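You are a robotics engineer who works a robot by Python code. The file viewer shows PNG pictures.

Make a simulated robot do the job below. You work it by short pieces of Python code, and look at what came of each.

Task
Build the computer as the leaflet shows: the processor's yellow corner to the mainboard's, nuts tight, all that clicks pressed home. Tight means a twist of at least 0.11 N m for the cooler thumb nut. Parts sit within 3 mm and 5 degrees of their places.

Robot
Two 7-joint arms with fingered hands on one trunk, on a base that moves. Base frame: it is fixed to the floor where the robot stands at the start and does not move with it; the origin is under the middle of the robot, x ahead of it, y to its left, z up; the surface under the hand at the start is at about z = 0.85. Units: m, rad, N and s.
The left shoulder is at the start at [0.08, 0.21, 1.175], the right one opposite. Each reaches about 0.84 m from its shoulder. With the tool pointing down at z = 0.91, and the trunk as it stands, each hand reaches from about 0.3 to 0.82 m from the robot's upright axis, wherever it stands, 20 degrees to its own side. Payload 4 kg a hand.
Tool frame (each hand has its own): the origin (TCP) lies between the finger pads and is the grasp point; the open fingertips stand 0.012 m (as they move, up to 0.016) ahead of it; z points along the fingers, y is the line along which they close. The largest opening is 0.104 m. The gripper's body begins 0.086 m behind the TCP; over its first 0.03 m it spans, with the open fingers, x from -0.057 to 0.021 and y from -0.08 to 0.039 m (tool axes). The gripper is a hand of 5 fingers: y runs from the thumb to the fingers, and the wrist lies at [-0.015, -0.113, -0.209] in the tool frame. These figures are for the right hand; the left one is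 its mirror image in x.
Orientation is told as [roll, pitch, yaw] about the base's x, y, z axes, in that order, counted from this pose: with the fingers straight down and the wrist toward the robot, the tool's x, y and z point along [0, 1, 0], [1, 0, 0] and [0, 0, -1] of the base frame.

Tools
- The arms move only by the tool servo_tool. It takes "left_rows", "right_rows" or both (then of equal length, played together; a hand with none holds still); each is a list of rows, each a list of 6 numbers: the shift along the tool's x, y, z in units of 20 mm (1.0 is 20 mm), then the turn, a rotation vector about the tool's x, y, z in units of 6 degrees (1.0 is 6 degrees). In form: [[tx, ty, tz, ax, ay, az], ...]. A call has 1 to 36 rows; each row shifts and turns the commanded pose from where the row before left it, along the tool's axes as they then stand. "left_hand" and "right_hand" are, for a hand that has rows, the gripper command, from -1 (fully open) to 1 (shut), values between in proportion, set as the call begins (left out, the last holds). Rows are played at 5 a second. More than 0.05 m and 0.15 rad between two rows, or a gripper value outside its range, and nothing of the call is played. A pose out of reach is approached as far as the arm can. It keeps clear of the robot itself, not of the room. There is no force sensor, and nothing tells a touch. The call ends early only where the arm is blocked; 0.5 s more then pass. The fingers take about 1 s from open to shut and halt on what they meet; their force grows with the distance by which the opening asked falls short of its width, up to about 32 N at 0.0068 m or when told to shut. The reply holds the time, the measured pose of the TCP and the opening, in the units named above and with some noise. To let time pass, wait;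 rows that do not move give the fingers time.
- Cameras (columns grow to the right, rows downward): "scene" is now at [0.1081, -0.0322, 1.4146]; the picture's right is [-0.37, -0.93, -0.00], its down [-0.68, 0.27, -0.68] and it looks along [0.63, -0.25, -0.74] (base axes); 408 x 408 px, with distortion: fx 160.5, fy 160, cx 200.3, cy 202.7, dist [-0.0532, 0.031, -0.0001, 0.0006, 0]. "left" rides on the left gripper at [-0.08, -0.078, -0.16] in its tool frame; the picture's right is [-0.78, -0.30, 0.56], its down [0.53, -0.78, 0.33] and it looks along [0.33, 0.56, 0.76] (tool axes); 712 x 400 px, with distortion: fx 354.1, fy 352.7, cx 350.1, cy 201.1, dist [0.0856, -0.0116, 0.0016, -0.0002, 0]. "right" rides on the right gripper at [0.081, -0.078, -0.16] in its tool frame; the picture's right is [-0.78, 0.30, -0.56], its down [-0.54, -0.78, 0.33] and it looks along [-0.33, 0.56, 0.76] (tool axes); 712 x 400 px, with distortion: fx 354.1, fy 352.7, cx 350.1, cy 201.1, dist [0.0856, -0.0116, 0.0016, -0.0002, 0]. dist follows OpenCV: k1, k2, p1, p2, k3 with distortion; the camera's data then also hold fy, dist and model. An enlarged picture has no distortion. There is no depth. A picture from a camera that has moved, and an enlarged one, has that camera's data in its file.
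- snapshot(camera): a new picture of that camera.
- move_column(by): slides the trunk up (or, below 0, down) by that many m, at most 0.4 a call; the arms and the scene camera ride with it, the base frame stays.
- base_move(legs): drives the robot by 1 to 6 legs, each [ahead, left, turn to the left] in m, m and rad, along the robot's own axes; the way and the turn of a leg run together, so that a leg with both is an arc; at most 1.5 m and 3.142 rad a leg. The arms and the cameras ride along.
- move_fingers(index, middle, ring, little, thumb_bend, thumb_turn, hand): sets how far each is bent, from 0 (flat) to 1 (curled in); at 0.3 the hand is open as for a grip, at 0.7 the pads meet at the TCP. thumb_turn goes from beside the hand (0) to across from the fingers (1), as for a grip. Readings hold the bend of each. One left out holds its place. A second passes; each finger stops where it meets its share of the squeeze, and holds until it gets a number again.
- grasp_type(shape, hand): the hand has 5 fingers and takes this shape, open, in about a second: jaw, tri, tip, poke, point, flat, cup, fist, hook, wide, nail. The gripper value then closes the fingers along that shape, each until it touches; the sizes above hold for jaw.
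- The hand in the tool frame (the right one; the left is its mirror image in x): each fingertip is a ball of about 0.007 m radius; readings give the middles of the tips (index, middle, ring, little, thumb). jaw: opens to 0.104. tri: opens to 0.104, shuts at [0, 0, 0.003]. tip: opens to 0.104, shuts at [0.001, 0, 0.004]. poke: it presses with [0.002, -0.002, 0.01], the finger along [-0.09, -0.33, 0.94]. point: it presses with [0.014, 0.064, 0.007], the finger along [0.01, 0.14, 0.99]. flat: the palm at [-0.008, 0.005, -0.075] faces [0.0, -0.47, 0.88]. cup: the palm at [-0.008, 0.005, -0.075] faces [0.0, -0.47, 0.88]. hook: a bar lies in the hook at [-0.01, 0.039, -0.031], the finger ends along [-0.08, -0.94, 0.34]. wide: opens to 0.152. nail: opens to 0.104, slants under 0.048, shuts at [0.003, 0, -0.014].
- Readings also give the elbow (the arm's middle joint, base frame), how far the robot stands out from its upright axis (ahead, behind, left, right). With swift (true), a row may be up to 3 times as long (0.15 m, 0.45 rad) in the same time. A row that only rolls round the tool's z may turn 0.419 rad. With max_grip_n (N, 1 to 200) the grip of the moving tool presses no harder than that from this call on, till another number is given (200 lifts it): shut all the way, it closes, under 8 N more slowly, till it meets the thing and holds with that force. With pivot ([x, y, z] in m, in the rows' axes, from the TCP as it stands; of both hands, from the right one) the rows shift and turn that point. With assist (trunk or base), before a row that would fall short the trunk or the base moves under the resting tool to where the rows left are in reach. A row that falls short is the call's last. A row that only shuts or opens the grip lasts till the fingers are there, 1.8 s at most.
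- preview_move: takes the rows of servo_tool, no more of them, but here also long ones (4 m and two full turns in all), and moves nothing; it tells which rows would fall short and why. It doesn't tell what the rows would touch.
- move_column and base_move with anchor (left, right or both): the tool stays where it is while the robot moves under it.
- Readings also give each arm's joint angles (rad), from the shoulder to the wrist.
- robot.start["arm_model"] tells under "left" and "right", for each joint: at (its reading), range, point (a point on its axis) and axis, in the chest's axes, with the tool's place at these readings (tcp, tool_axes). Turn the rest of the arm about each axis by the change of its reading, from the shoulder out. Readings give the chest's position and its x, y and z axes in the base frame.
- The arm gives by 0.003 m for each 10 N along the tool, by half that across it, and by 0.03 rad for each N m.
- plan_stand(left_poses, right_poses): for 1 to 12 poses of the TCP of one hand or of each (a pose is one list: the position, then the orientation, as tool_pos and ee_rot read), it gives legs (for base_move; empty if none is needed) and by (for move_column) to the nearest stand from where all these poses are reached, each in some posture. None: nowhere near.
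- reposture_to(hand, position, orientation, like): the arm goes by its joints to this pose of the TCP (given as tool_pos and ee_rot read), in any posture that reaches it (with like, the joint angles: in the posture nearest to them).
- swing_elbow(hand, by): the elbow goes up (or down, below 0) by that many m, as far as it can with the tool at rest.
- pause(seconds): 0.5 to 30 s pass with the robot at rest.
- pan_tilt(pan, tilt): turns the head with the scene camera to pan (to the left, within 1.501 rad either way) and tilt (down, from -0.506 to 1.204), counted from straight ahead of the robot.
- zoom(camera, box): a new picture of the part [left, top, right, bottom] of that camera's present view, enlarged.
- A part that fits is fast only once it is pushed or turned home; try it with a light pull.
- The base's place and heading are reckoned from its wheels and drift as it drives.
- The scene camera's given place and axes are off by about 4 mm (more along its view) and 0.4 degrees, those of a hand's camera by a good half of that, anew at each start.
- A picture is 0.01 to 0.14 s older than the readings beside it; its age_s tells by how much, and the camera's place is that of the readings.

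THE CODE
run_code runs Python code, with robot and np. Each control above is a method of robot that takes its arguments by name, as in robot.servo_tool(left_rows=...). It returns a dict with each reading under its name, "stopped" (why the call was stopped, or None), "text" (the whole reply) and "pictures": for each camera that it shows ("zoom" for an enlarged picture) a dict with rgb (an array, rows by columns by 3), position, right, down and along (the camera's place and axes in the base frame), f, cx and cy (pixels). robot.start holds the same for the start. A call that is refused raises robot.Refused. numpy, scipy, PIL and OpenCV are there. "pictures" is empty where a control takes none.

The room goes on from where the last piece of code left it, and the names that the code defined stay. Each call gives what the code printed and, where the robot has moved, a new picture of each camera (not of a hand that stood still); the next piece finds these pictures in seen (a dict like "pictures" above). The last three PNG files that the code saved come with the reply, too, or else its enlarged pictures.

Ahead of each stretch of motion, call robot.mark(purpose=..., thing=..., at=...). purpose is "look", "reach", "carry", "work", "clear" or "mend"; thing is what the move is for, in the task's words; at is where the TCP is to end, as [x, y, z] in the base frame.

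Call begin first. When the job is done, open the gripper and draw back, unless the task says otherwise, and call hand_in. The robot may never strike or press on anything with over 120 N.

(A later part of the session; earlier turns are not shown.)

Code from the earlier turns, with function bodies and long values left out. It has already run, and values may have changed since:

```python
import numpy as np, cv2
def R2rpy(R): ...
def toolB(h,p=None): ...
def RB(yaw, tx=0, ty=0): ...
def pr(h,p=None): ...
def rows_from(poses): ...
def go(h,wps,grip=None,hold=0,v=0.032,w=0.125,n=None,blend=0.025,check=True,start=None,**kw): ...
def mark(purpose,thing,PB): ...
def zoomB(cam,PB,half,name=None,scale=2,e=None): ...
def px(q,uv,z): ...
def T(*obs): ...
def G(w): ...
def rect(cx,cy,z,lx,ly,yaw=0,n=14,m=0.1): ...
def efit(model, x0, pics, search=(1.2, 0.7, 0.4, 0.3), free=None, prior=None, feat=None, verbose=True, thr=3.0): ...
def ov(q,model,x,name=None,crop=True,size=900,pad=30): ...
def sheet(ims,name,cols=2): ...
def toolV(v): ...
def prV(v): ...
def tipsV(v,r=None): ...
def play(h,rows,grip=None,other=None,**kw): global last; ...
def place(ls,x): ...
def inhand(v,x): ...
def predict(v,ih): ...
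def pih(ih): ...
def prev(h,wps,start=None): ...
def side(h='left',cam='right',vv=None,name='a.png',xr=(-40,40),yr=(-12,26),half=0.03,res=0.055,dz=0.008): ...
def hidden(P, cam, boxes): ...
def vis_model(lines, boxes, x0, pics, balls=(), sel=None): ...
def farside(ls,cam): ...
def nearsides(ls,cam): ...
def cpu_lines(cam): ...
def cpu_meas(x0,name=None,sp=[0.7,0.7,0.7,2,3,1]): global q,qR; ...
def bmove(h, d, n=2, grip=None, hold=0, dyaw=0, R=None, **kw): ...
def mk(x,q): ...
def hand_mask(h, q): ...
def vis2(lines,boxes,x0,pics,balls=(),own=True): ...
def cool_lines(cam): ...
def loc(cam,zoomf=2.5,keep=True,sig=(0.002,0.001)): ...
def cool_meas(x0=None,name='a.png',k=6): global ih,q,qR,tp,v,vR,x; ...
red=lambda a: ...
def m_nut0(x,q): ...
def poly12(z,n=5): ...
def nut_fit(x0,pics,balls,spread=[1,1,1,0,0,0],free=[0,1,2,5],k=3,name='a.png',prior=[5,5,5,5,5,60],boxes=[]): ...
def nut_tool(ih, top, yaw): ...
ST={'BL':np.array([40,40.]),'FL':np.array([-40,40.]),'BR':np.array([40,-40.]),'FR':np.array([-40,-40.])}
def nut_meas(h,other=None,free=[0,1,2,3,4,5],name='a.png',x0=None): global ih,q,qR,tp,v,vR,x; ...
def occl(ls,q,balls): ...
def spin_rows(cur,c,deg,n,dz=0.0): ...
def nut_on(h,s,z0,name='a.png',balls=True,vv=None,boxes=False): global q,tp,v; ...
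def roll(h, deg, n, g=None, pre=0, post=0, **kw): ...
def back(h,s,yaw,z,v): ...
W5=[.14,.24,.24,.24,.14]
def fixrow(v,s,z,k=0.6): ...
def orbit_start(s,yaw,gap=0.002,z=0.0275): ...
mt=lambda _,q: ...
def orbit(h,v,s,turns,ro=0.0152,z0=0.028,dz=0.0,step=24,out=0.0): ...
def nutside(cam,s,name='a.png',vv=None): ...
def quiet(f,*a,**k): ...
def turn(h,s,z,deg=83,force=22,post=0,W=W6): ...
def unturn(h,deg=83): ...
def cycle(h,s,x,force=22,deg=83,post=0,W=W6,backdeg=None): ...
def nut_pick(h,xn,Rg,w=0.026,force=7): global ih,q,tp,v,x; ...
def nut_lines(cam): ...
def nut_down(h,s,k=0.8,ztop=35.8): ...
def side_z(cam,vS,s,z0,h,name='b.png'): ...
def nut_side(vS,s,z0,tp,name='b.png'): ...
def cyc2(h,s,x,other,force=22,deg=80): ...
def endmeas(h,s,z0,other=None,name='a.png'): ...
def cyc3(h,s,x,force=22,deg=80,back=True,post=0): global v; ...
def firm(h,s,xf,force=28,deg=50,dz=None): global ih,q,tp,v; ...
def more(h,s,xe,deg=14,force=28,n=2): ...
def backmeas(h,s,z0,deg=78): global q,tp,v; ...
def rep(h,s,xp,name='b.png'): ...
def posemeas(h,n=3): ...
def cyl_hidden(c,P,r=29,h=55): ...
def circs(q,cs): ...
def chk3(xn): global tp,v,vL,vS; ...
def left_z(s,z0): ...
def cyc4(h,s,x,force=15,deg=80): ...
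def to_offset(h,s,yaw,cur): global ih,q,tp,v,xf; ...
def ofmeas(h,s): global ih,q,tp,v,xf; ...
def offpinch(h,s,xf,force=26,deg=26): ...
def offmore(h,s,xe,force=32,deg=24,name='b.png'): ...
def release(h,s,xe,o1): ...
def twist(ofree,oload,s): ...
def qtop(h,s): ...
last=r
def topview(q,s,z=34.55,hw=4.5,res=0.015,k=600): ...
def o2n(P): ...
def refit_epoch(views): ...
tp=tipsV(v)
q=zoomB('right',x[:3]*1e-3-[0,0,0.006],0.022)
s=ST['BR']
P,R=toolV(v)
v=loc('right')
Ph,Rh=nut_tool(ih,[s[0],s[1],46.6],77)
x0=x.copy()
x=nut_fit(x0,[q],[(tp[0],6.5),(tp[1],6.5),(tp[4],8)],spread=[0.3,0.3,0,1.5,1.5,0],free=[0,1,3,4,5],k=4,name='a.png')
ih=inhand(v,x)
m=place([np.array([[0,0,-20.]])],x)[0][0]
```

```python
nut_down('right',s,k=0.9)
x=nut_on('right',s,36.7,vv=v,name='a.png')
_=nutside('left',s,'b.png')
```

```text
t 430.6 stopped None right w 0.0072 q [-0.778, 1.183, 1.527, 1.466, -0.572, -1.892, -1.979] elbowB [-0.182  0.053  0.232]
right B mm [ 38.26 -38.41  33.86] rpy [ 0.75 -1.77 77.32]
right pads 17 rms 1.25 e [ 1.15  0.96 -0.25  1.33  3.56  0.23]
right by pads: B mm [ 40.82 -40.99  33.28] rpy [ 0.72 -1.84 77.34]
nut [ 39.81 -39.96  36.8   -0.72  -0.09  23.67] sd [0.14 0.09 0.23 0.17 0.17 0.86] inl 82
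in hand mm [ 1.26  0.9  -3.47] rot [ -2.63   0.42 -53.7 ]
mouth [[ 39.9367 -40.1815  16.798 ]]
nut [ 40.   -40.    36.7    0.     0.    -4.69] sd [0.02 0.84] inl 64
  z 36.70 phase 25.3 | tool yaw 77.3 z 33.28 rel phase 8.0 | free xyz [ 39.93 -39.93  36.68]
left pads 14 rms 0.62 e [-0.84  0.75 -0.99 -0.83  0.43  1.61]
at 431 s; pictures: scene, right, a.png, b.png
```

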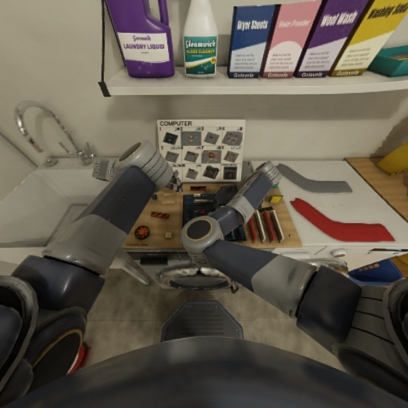

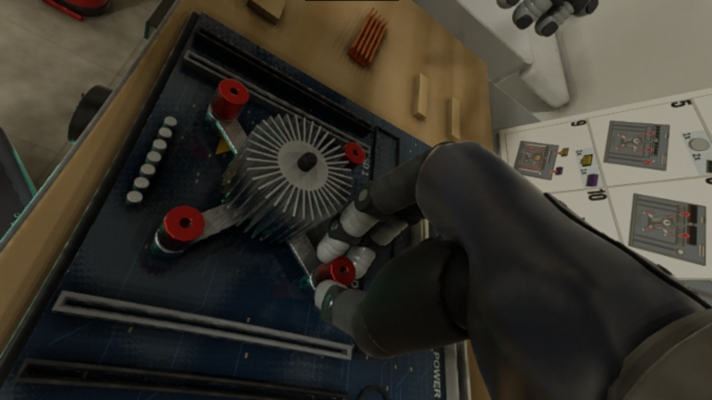

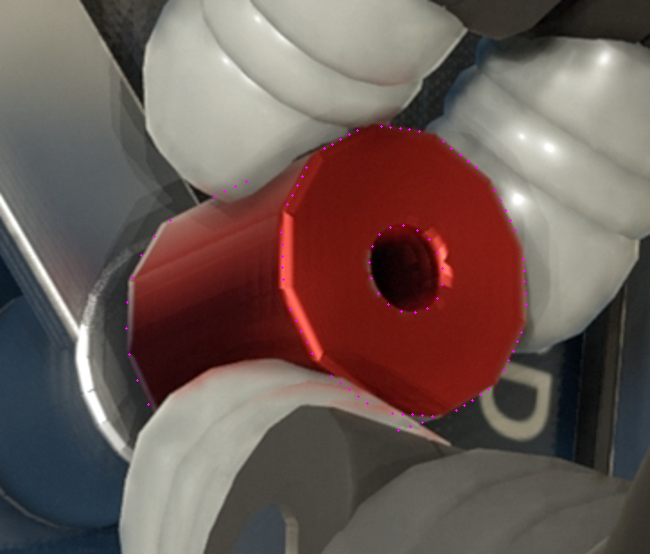

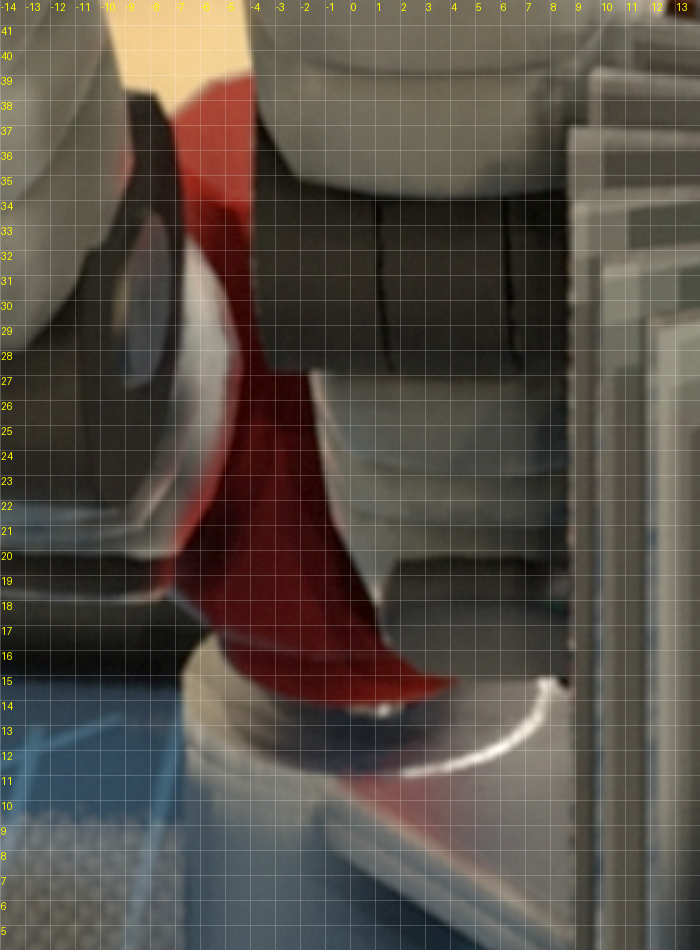

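```python
mark('work','cooler thumb nut',[s[0]*1e-3,s[1]*1e-3,0.0325])
play('right',spin_rows(toolV(v),s,-79,8,-0.2),1.0,max_grip_n=10)
v=loc('right'); prV(v); P,R=toolV(v)
mid=RB(np.degrees(R2rpy(R)[2])+6); Pm=np.array([*s,34.0])*1e-3-mid@np.array([0,0.001,0])
rows=[[0.0]*6]+rows_from([(P,R),(Pm,mid)])+[[0,0,0,0,0,float(-73*k/6)] for k in W5]
play('right',rows,G(0.0185))
x=nut_on('right',s,36.5); prV(v)
for i in range(3):
    x2=cyc4('right',s,x)
    if x2 is None: break
    x=x2
```

```text
t 432.7 stopped None right w 0.0074 q [-1.319, 1.368, 1.845, 1.868, -0.775, -0.867, -0.859] elbowB [-0.31   0.143  0.295]
right B mm [ 37.18 -37.23  33.08] rpy [ 0.77 -1.95 -1.85]
right pads 25 rms 1.52 e [1.86 2.42 0.38 3.1  0.87 2.5 ]
right by pads: B mm [ 39.15 -41.18  32.94] rpy [ 0.71 -2.11 -1.86]
t 435.1 stopped None right w 0.0193 q [-0.808, 1.216, 1.553, 1.485, -0.639, -1.857, -2.0] elbowB [-0.186  0.063  0.243]
right B mm [ 36.08 -37.01  32.51] rpy [ 0.26  0.12 77.43]
right pads 17 rms 0.96 e [-3.38  1.67  1.44  2.41  2.7   0.12]
nut [ 40.   -40.    36.48   0.     0.     8.59] sd [0.03 0.52] inl 88
  z 36.48 phase 8.6 | tool yaw 77.2 z 32.87 rel phase 21.4 | free xyz [ 40.18 -39.81  36.13]
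right by pads: B mm [ 39.46 -39.61  32.87] rpy [ 0.17  0.19 77.23]
t 439.6 w 6.0 [[8.9, 8.1], [-9.9, 11.3], [2.0, -11.7]] | back [ 39.2 -41.1  33.8] yaw 77.4 n 17 | z 36.39 ph 21.3 dph 12.7
t 444.7 w 4.7 [[7.7, 5.0], [-8.9, 10.9], [1.0, -9.3]] | back [ 39.6 -40.7  33.8] yaw 75.6 n 15 | z 36.23 ph 2.4 dph 11.0
t 449.7 w 4.2 [[8.8, 8.6], [-9.1, 9.2], [1.3, -9.1]] | back [ 39.6 -41.   33.6] yaw 77.3 n 17 | z 36.05 ph 11.8 dph 9.4
at 450 s; pictures: scene, right, a.png
```

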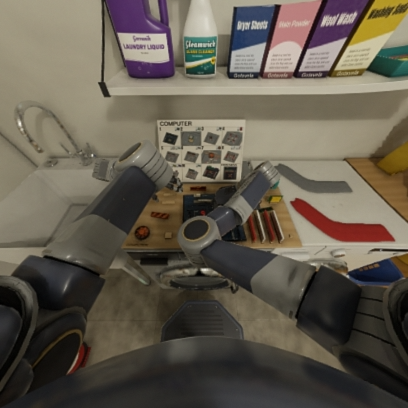

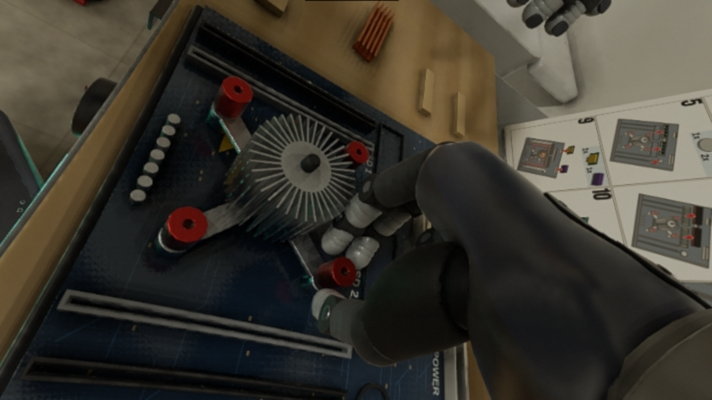

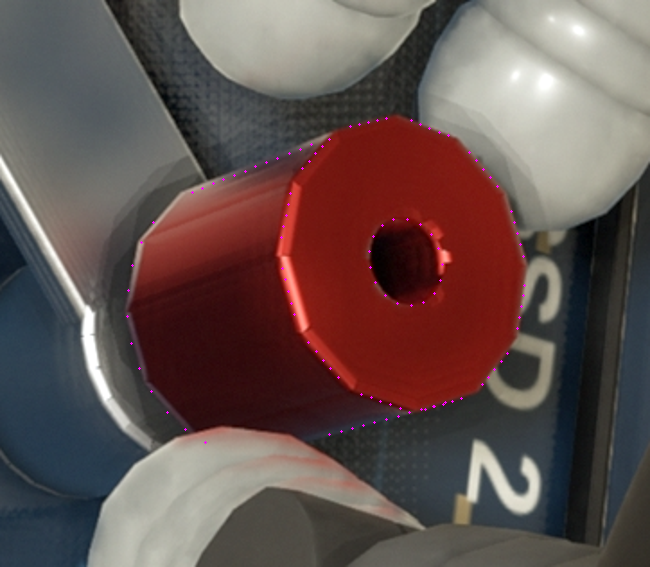

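```python
for i in range(10):
    if x[2]<34.72: break
    x2=cyc4('right',s,x)
    if x2 is None: break
    x=x2
qq=zoomB('right',np.array([*ST['FR'],27])*1e-3,0.02,e=v['e']); _=nut_fit([*ST['FR'],34.5,0,0,0],[qq],[],spread=[0,0,0.4,0,0,0],free=[2,5],name='b.png')
```

```text
t 454.7 w 7.0 [[8.7, 9.4], [-7.2, 11.6], [-0.6, -10.8]] | back [ 39.3 -41.5  33.8] yaw 77.1 n 17 | z 35.92 ph 23.0 dph 11.2
t 459.2 w 4.9 [[8.4, 7.5], [-7.4, 10.8], [1.3, -12.1]] | back [ 39.3 -40.7  33.5] yaw 77.0 n 16 | z 35.76 ph 11.6 dph -11.4
t 464.2 w 5.1 [[9.5, 7.7], [-9.0, 10.4], [-0.4, -10.8]] | back [ 39.8 -40.8  33.5] yaw 77.2 n 16 | z 35.64 ph 25.1 dph 13.5
t 469.2 w 7.1 [[9.7, 7.5], [-8.8, 11.9], [0.0, -12.0]] | back [ 39.6 -40.6  33.7] yaw 77.1 n 17 | z 35.50 ph 11.0 dph -14.2
t 474.0 w 6.1 [[8.2, 8.0], [-8.8, 9.8], [0.1, -11.7]] | back [ 39.7 -41.1  34. ] yaw 76.8 n 17 | z 35.32 ph 13.7 dph 2.7
t 478.3 w 6.8 [[9.1, 8.4], [-7.9, 11.1], [-1.2, -10.5]] | back [ 39.9 -41.   32.3] yaw 77.4 n 16 | z 35.20 ph 11.6 dph -2.1
t 483.0 w 2.7 [[8.6, 8.1], [-8.6, 8.4], [-0.1, -11.2]] | back [ 39.9 -40.8  32.2] yaw 76.3 n 15 | z 35.06 ph 23.9 dph 12.3
t 487.4 w 6.6 [[8.6, 8.4], [-9.1, 10.7], [0.0, -12.0]] | back [ 39.5 -40.7  32.6] yaw 76.9 n 17 | z 34.93 ph 29.1 dph 5.2
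t 492.4 w 2.0 [[9.3, 5.1], [-9.4, 10.3], [1.1, -7.8]] | back [ 40.2 -40.4  33.1] yaw 77.1 n 17 | z 34.76 ph 12.0 dph 12.9
t 497.6 w 4.9 [[9.1, 8.8], [-8.9, 10.6], [0.4, -9.4]] | back [ 39.8 -40.9  32.4] yaw 77.3 n 18 | z 34.55 ph 23.0 dph 11.0
nut [-40.   -40.    34.83   0.     0.    14.32] sd [0.03 0.56] inl 93
at 498 s; pictures: scene, a.png, b.png
```

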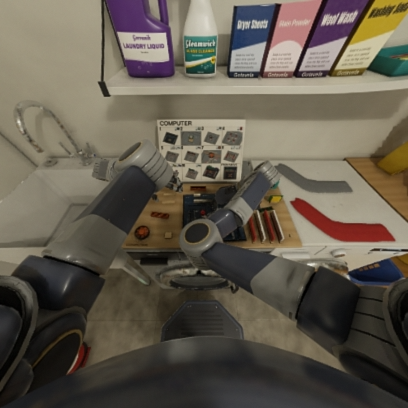

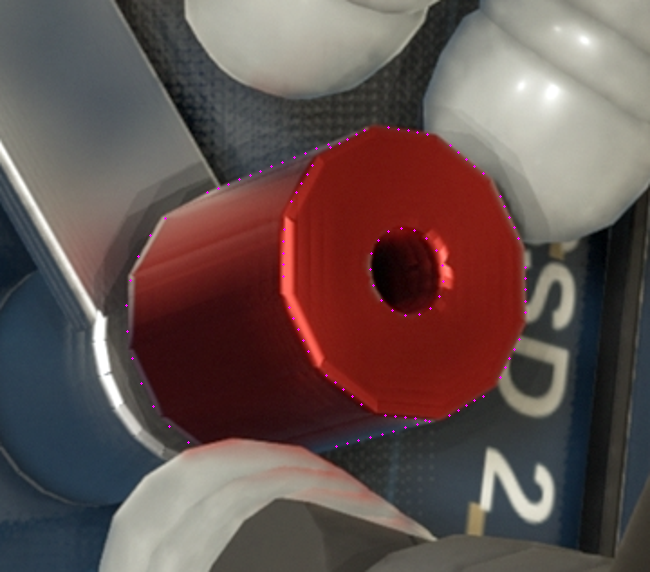

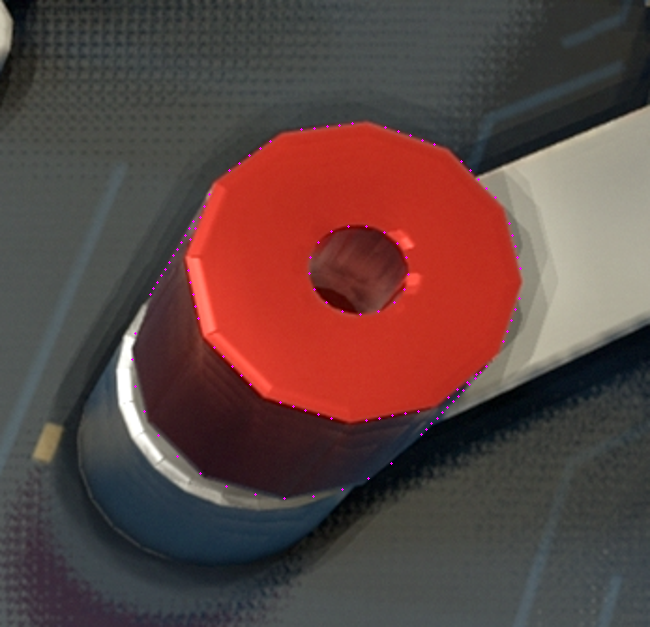

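```python
q0=qtop('right',s); TV=[topview(q0,s).resize((400,400))]
r1=turn('right',s,x[2]-2.3,42,22,W=[0.2,0.3,0.3,0.2])
xe=rep('right',s,x,'a.png'); TV.append(topview(qtop('right',s),s).resize((400,400)))
sheet(TV,'b.png',cols=3)
```

```text
t 499.7 w 5.0 [ 38.9 -40.8  32.5] yaw 35.2 n 29 | z 34.53 ph 16.9 dph -6.1 nut in hand [ 0.1  1.4 -2.1] tips [[8.9, 8.4, 4.9], [-8.7, 9.5, 3.8], [0.3, -10.3, 3.3]]
at 500 s; pictures: scene, right, a.png, b.png
```

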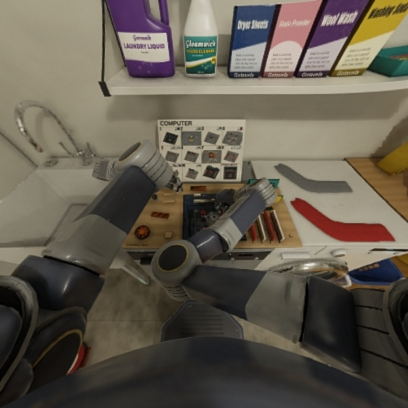

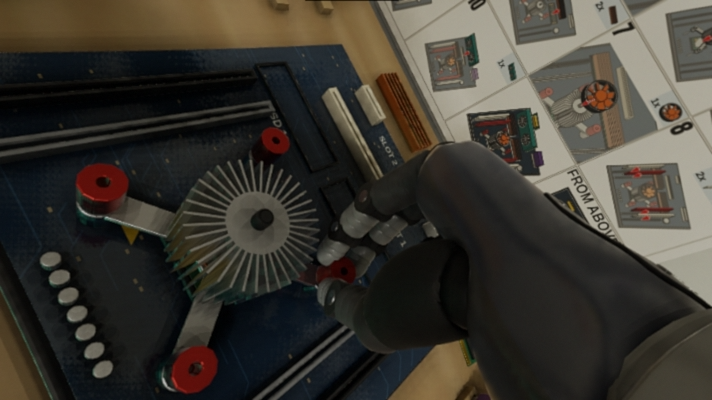

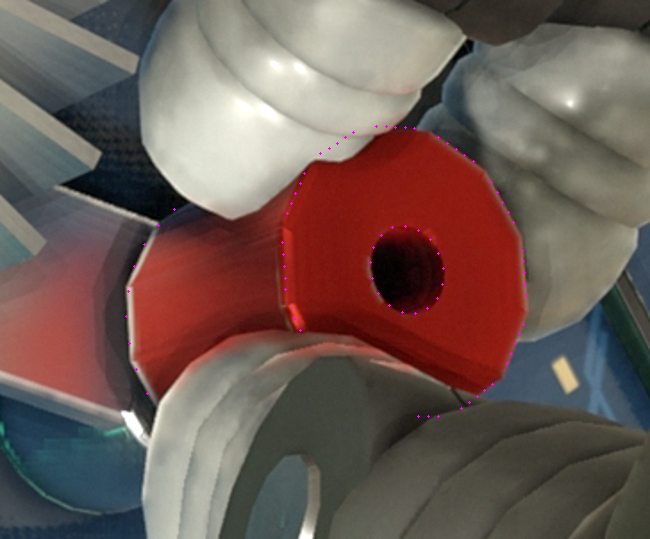

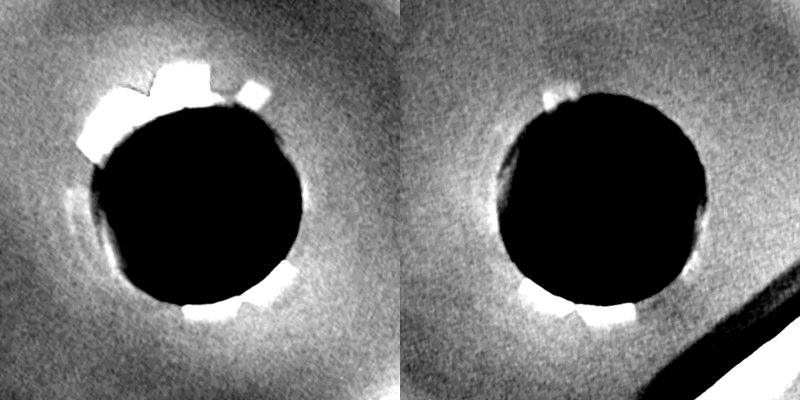

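```python
def symmore(h,s,xe,deg,force,name='a.png'):
    quiet(play,h,[[0,0,0,0,0,deg/12]]*2,1.0,max_grip_n=force); return rep(h,s,xe,name)
xe=symmore('right',s,xe,19,22)
ft=np.array(last['right_fingertips'])*1e3
if ft[4,0]>-2.5: xe=symmore('right',s,xe,18,22,'b.png')
```

```text
t 500.6 w 5.0 [ 38.4 -40.4  32.3] yaw 16.0 n 33 | z 34.51 ph 26.1 dph 9.2 nut in hand [-0.   1.6 -2.2] tips [[8.7, 7.8, 2.4], [-8.7, 9.5, 3.8], [-1.0, -9.9, 3.5]]
t 501.5 w 3.2 [ 36.2 -42.4  32. ] yaw -1.6 n 27 | z 34.48 ph 7.0 dph 10.9 nut in hand [ 2.5  3.8 -2.5] tips [[10.4, 10.7, 4.0], [-10.0, 0.7, -0.3], [0.5, -6.6, 3.0]]
at 501 s; pictures: scene, right, a.png, b.png
```

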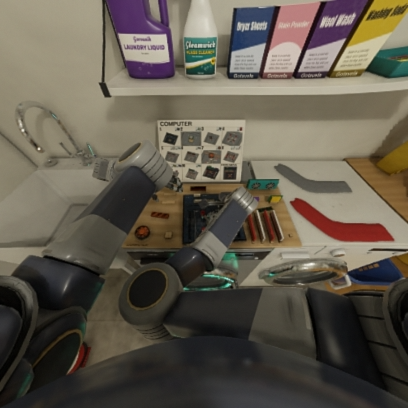

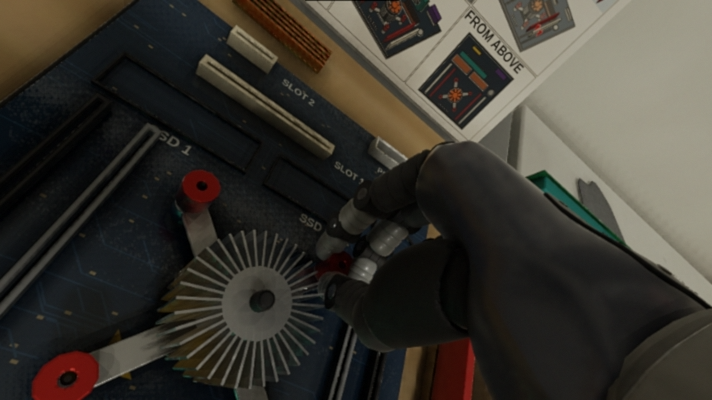

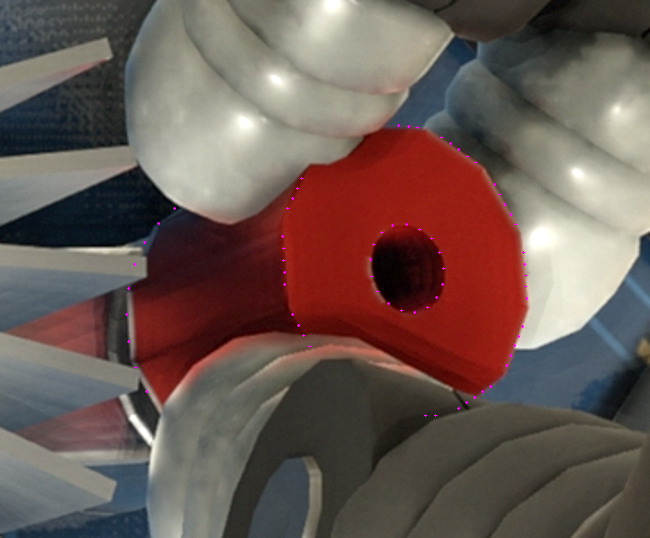

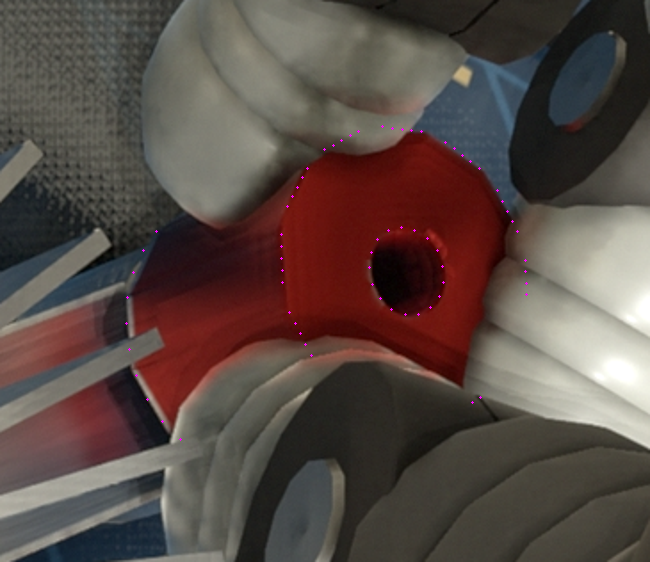

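```python
quiet(play,'right',[[0.0]*6]*2+[[0,0,0,0,0,float(-76*k/6)] for k in W5],G(0.0185))
x=nut_on('right',s,34.5); prV(v)
r1=turn('right',s,x[2]-2.3,30,20,W=[0.3,0.4,0.3])
xe=rep('right',s,x,'a.png')
```

```text
right pads 17 rms 3.19 e [1.91 0.68 0.39 1.58 3.2  0.57]
nut [ 40.   -40.    34.56   0.     0.    12.93] sd [0.02 0.77] inl 98
  z 34.56 phase 12.9 | tool yaw 74.2 z 31.64 rel phase 28.7 | free xyz [ 40.16 -39.85  34.27]
right by pads: B mm [ 39.32 -41.14  31.64] rpy [ 0.11 -0.23 74.2 ]
t 506.1 w 6.7 [ 38.3 -40.7  32.1] yaw 44.0 n 28 | z 34.43 ph 11.2 dph -1.7 nut in hand [-0.7  1.7 -2.4] tips [[9.1, 9.4, 2.9], [-7.8, 10.7, 4.0], [-2.2, -11.4, 2.2]]
at 506 s; pictures: scene, right, a.png
```

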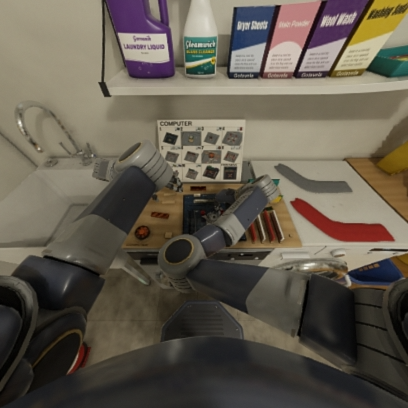

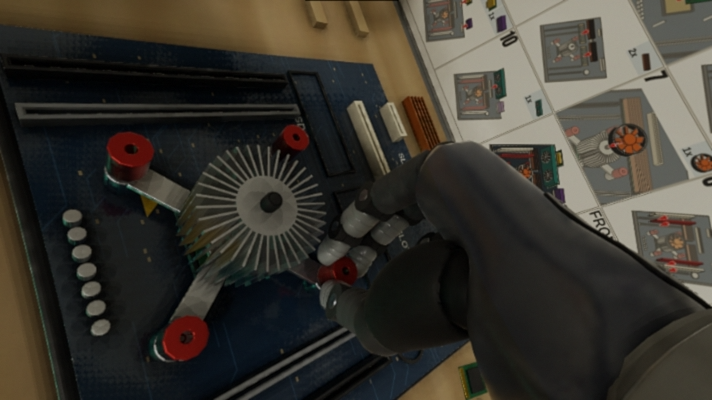

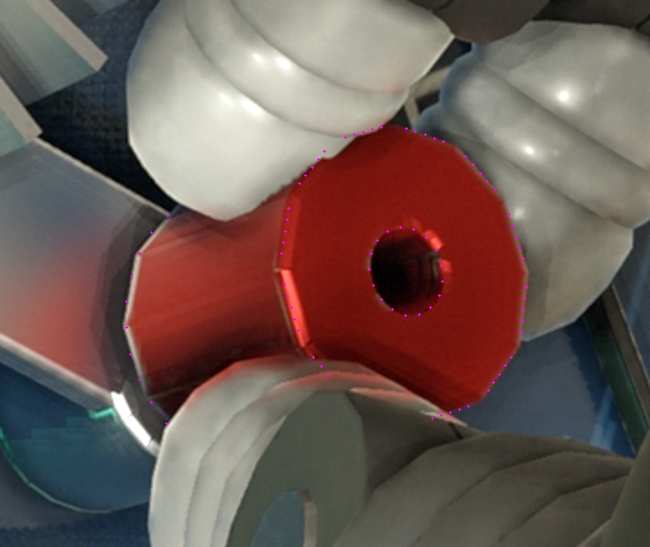

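```python
sheet([topview(q,s,k=500).resize((500,500)),topview(qtop('right',s),s,k=500).resize((500,500))],'b.png')
```

```text
at 506 s; pictures: b.png
```

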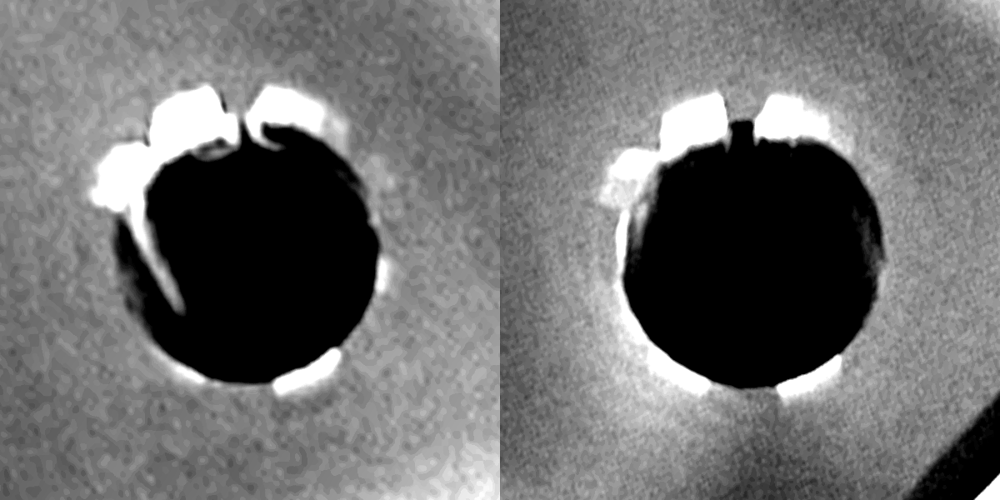

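```python
OFF=np.array([-0.0049,0.0005,0])
xf=to_offset('right',s,62,toolB('right'))
TV=[topview(qtop('right',s),s,k=500).resize((430,430))]
xe=offpinch('right',s,xf,28,22)
TV.append(topview(qtop('right',s),s,k=500).resize((430,430))); sheet(TV,'b.png',cols=3)
```

```text
right pads 25 rms 1.95 e [-10.92  10.95  15.66   2.07   1.25   1.13]
right by pads: B mm [ 36.85 -38.5   32.31] rpy [-0.52  0.03 61.1 ]
nut [ 40.   -40.    34.53   0.     0.    11.12] sd [0.02 0.6 ] inl 87
in hand mm [-3.5   0.21 -2.18] rot [  0.36   0.37 -49.98]
t 510.0 w 4.3 [ 33.6 -32.3  31.8] yaw 40.5 n 29 | z 31.95 ph 24.6 dph 13.5 nut in hand [-10.1  -0.1  -0.2] tips [[8.8, -3.9, 0.6], [-12.0, 8.9, 2.5], [1.5, 6.8, -3.9]]
at 510 s; pictures: scene, right, a.png, b.png
```

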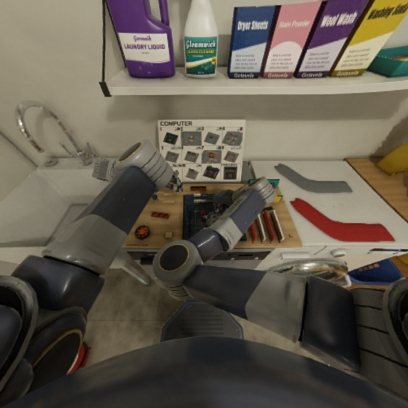

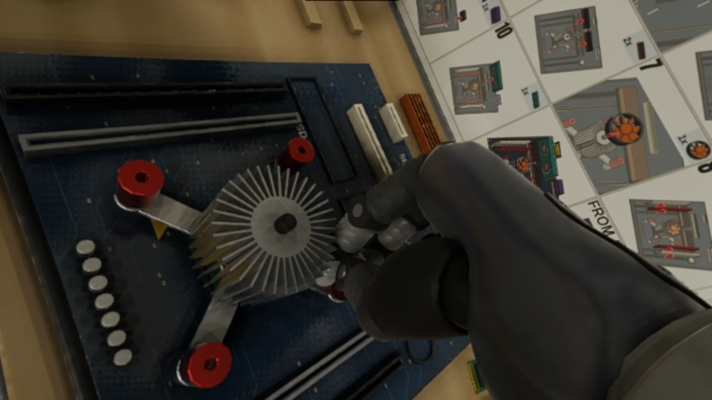

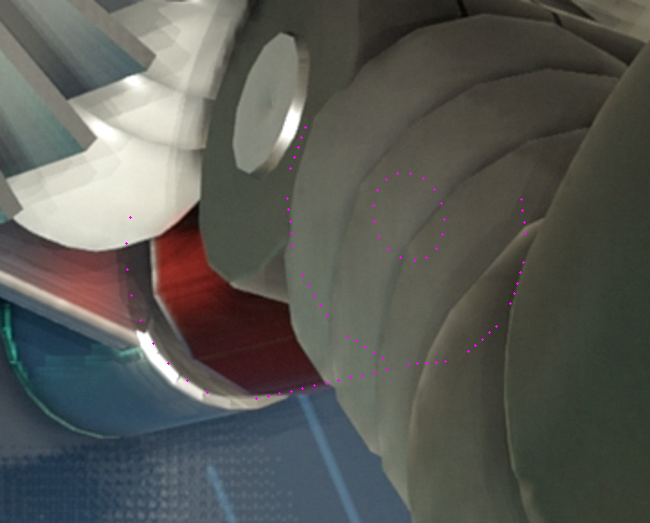

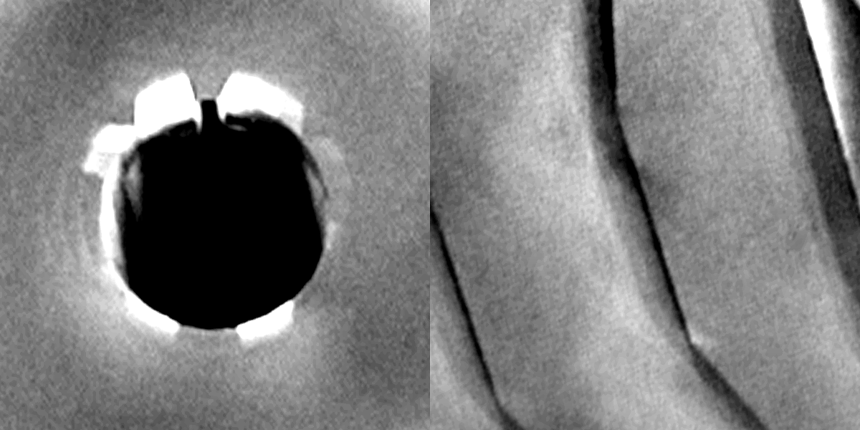

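```python
mark('mend','cooler thumb nut',[s[0]*1e-3,s[1]*1e-3,0.075])
quiet(play,'right',[[0.15,0.05,-0.12,0,0,0],[0.05,0.05,-0.35,0,0,0],[-0.15,0,-0.6,0,0,0],[-0.2,0,-0.6,0,0,0],[-0.05,0,-0.35,0,0,0]])
pr('right'); print(last['right_fingertips'])
v=loc('right'); prV(v); tp=tipsV(v); q=zoomB('right',np.array([*s,27])*1e-3,0.02,e=v['e'])
xe=nut_fit([*s,34.5,0,0,0],[q],[(tp[0],7),(tp[1],7),(tp[4],9)],spread=[0,0,0.4,0,0,0],free=[2,5],name='a.png')
TV=TV[:1]+[topview(qtop('right',s),s,k=500).resize((430,430))]; sheet(TV,'b.png',cols=3)
```

```text
right B mm [ 38.63 -37.24  73.58] rpy [-0.37 -0.14 40.37]
[[0.0073, -0.0054, 0.0005], [-0.008, 0.0047, 0.0025], [-0.0253, -0.004, -0.0655], [-0.0366, -0.0054, -0.0699], [0.0036, 0.0188, -0.0094]]
right pads 36 rms 1.17 e [-0.48  1.13  1.49  1.33  1.02  1.36]
right by pads: B mm [ 40.31 -38.7   73.03] rpy [-0.38 -0.19 40.27]
nut [ 40.   -40.    34.48   0.     0.    21.88] sd [0.02 0.53] inl 86
at 512 s; pictures: scene, right, a.png, b.png
```

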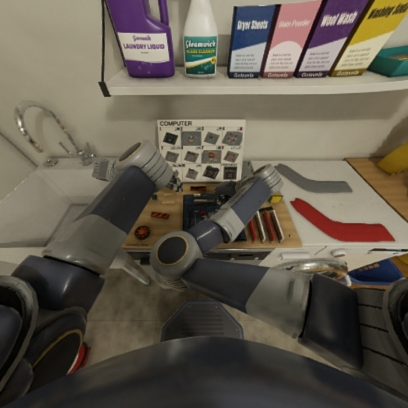

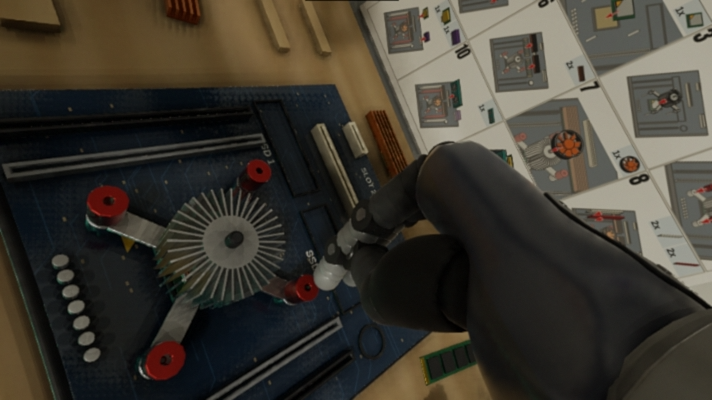

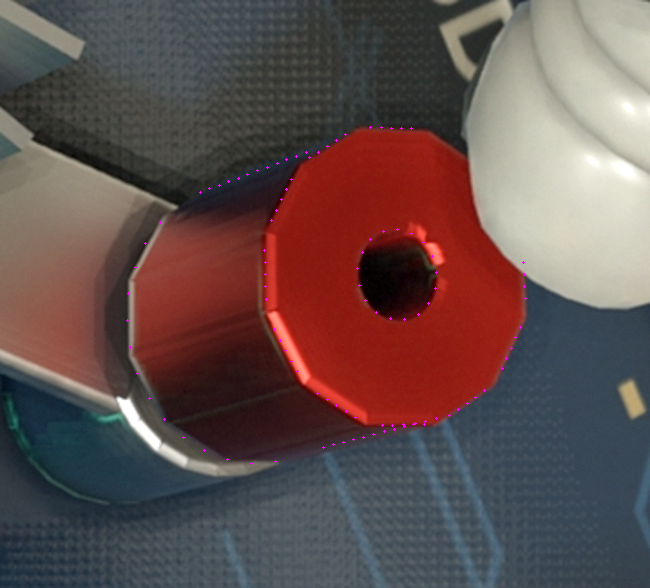

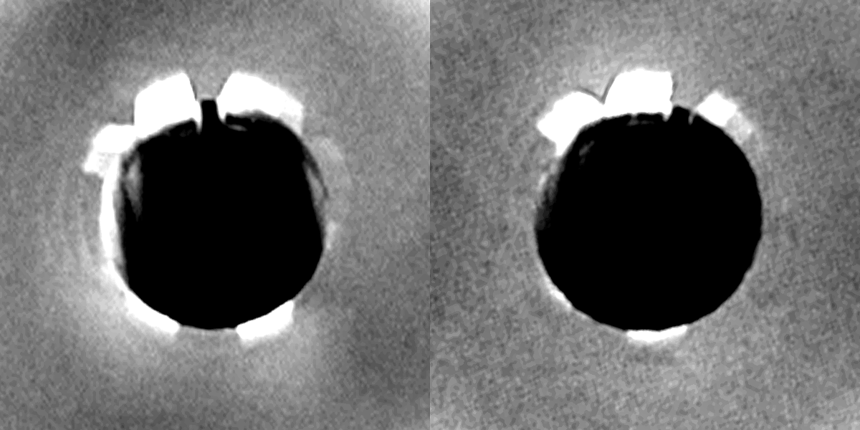

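```python
mark('reach','SSD',[0.18,-0.16,-0.02])
r=robot.grasp_type(shape='nail',hand='right'); last=r; print(r['t'],r['right_fingertips'],r['right_bend'],r['right_gripper_width'])
v=loc('right'); vL=loc('left',keep=False); vS=loc('scene',keep=False)
F1=zoomB('right',np.array([87,70,0])*1e-3,0.05,e=v['e'],name='a.png')
F1L=zoomB('left',np.array([87,60,0])*1e-3,0.045,e=vL['e'],name='b.png')
F2L=zoomB('left',np.array([87,-50,0])*1e-3,0.04,e=vL['e'],name='c.png')
```

```text
512.4 [[0.0024, 0.0533, 0.0036], [-0.0092, -0.0051, -0.0437], [-0.0247, -0.0074, -0.0571], [-0.0365, -0.0079, -0.0654], [-0.0008, -0.0506, 0.0042]] [0.33, 0.91, 0.96, 0.99, 0.34, 0.99] 0.0951
right pads 35 rms 1.08 e [-0.62  1.26  1.15  1.36  0.89  0.85]
left pads 12 rms 0.60 e [-0.46  0.14  0.61 -0.01  0.83  1.16]
scene pads 15 rms 0.80 e [ 0.44  0.38  0.11 -0.35 -0.78  0.68]
at 517 s; pictures: scene, right, a.png, b.png, c.png
```

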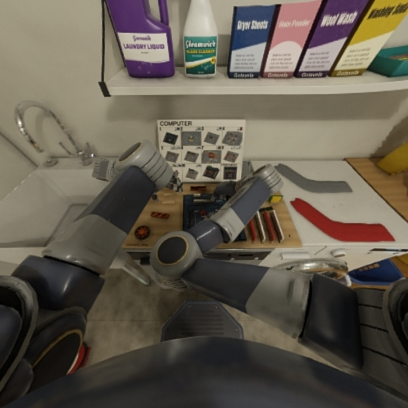

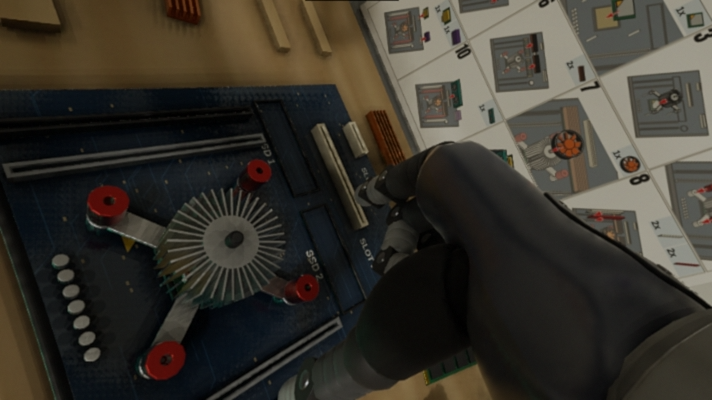

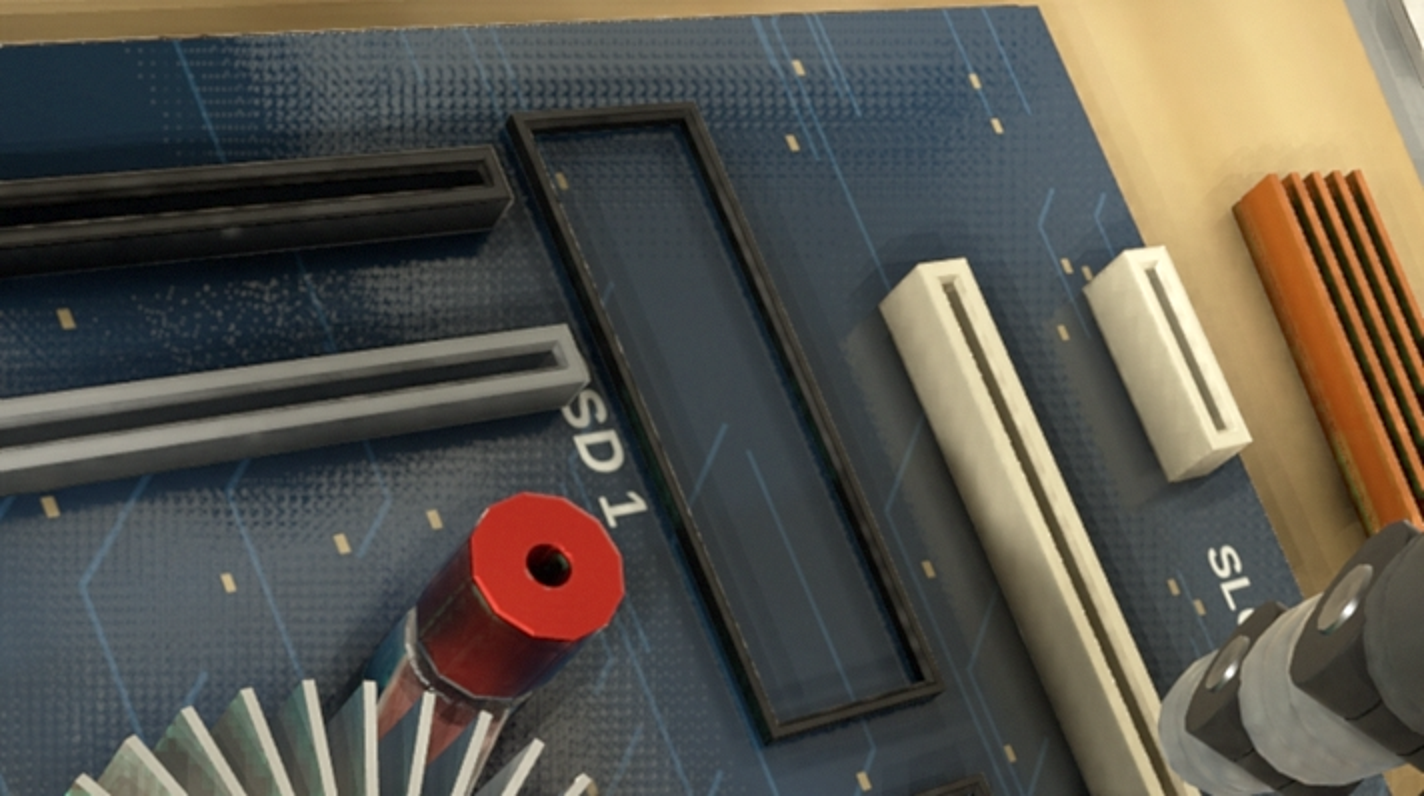

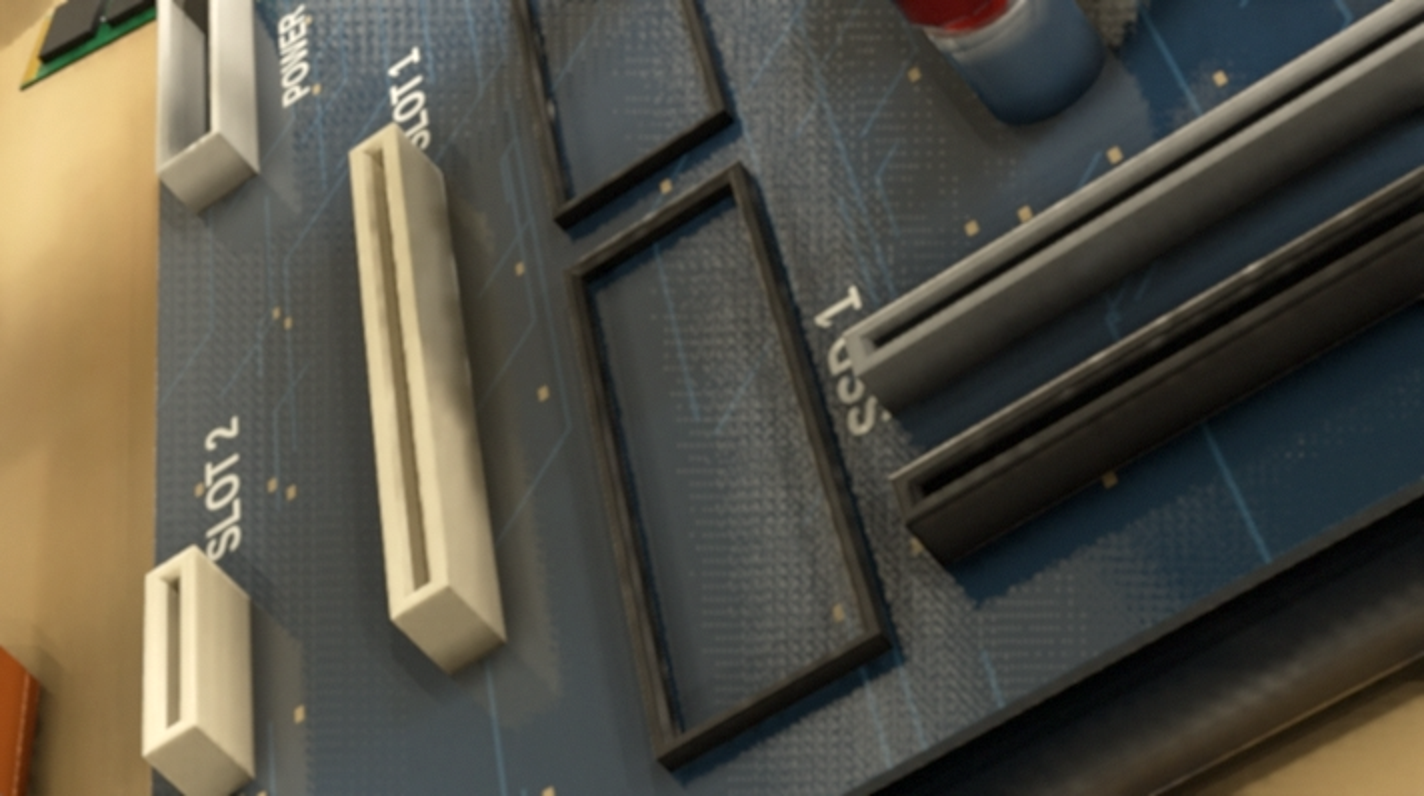

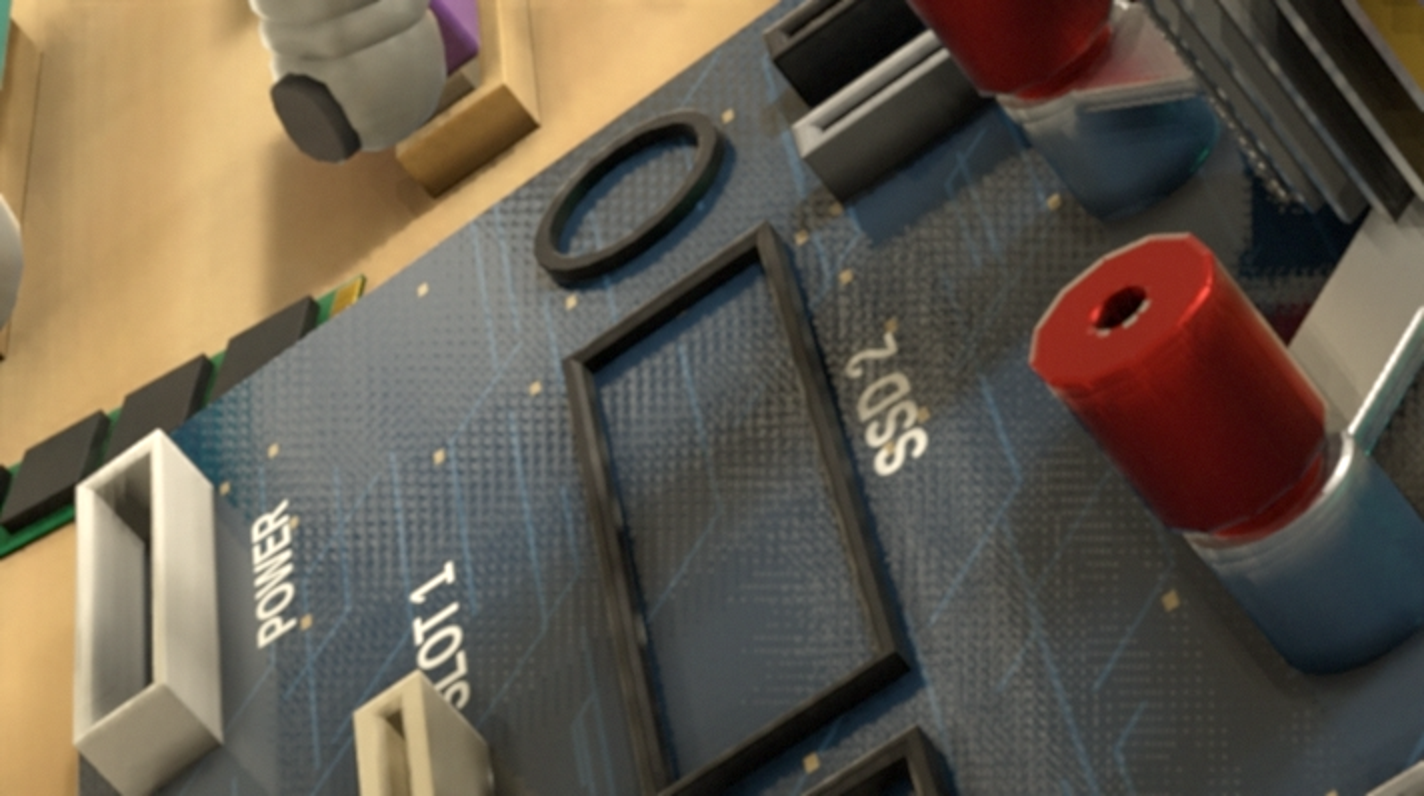

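```python
for nm,a,b in [('f1 -+',(507,118),(884,634)),('f1 ++',(695,103),(658,757)),('f1 +-',(943,683),(567,271)),('f1 --',(772,735),(741,162)),('s1 -+',(918,264),(443,584)),('s1 ++',(965,258),(391,615)),('s2 -+',(1123,251),(195,724)),('s2 ++',(1164,247),(143,754)),('s2 +-',(1251,440),(146,575)),('s2 --',(1207,454),(194,546)),('g ++',(567,323),(857,374)),('g +-',(588,377),(845,333)),('b ++',(495,146),(906,521)),('b +-',(513,197),(891,478))]:
    print(nm,*T((F1,a),(F1L,b)))
for nm,a,z in [('f2 --',(768,224),2.5),('f2 +-',(562,360),2.5),('f2 -+',(899,650),2.5),('ring',(630,195),2.5),('pw --',(160,430),13),('pw +-',(77,488),13),('pw -+',(158,683),13),('pw ++',(77,745),13),('pw -+ bottom',(221,742),0),('s1 --',(418,671),11),('s1 +-',(355,712),11)]:
    print(nm,(px(F2L,a,z*1e-3)*1e3).round(1))
```

```text
f1 -+ [ 76.43 107.85   1.77] [0.13 0.13]
f1 ++ [103.11 107.8    2.34] [0.15 0.15]
f1 +- [102.56  24.44   2.7 ] [0.26 0.26]
f1 -- [76.62 24.12  2.24] [0.14 0.14]
s1 -+ [120.12  77.45  11.1 ] [0.24 0.24]
s1 ++ [127.57  77.31  11.24] [0.05 0.05]
s2 -+ [155.85  75.46  10.86] [0.03 0.03]
s2 ++ [163.68  75.2   10.88] [0.04 0.04]
s2 +- [163.6   44.37  10.94] [0.07 0.07]
s2 -- [155.83  44.05  10.21] [0.43 0.43]
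g ++ [69.36 77.56  7.13] [0.18 0.18]
g +- [69.2  70.47  7.11] [0.16 0.16]
b ++ [ 69.43 101.16   7.12] [0.34 0.34]
b +- [69.36 94.45  6.96] [0.13 0.13]
f2 -- [ 76.4 -70.5   2.5]
f2 +- [102.7 -71.6   2.5]
f2 -+ [76.2 12.7  2.5]
ring [ 90.7 -95.8   2.5]
pw -- [148.7 -93.9  13. ]
pw +- [160.9 -94.2  13. ]
pw -+ [149.7 -41.9  13. ]
pw ++ [160.5 -40.7  13. ]
pw -+ bottom [151.6 -48.    0. ]
s1 -- [119.8 -16.9  11. ]
s1 +- [127.4 -17.1  11. ]
at 517 s; pictures: none, as the robot has not moved
```

```python
def m_rim(x,q): # cx,cy,z,lx,ly,ilx,ily
    return rect(x[0],x[1],x[2],x[3],x[4],n=16,m=0.08)+rect(x[0],x[1],x[2],x[5],x[6],n=16,m=0.08)
def m_outer(x,q):
    # silhouette: far top edges and near bottom edges
    c=q['position']; cx,cy,z,lx,ly=x[:5]; t=rect(cx,cy,z,lx,ly,n=16,m=0.08); b=rect(cx,cy,0,lx,ly,n=16,m=0.08)
    nr=[(1,0),(0,-1),(-1,0),(0,1)]; out=[]
    for k in range(4):
        mid=t[k].mean(0); n_=np.array([np.sign(round(mid[0]-cx,3)),np.sign(round(mid[1]-cy,3)),0])
        out.append(t[k])
        if (c-mid)@n_>0: out.append(b[k])
    return out
F2=zoomB('right',np.array([90,-30,0])*1e-3,0.05,e=v['e'])
f1=efit(m_outer,[89.7,66,2.3,26.4,83.6],[F1,F1L],search=(0.8,0.5,0.3))
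f2=efit(m_outer,[89.7,-29,2.3,26.4,83.6],[F2,F2L,F1L],search=(1.0,0.5,0.3))
sheet([ov(F1,m_outer,f1,size=700),ov(F1L,m_outer,f1,size=700),ov(F2,m_outer,f2,size=700),ov(F2L,m_outer,f2,size=700)],'a.png')
Fc=zoomB('right',np.array([90,100,0])*1e-3,0.014,e=v['e'],name='b.png')
Fc2=zoomB('left',np.array([90,100,0])*1e-3,0.014,e=vL['e'],name='c.png')
```

```text
fit [89.45 66.27  2.58 25.53 83.69] sd [0.02 0.03 0.03 0.04 0.06] n 188 inl 181
fit [ 89.64 -29.44   2.57  26.31  83.66] sd [0.02 0.03 0.03 0.04 0.04] n 215 inl 210
at 522 s; pictures: a.png, b.png, c.png
```

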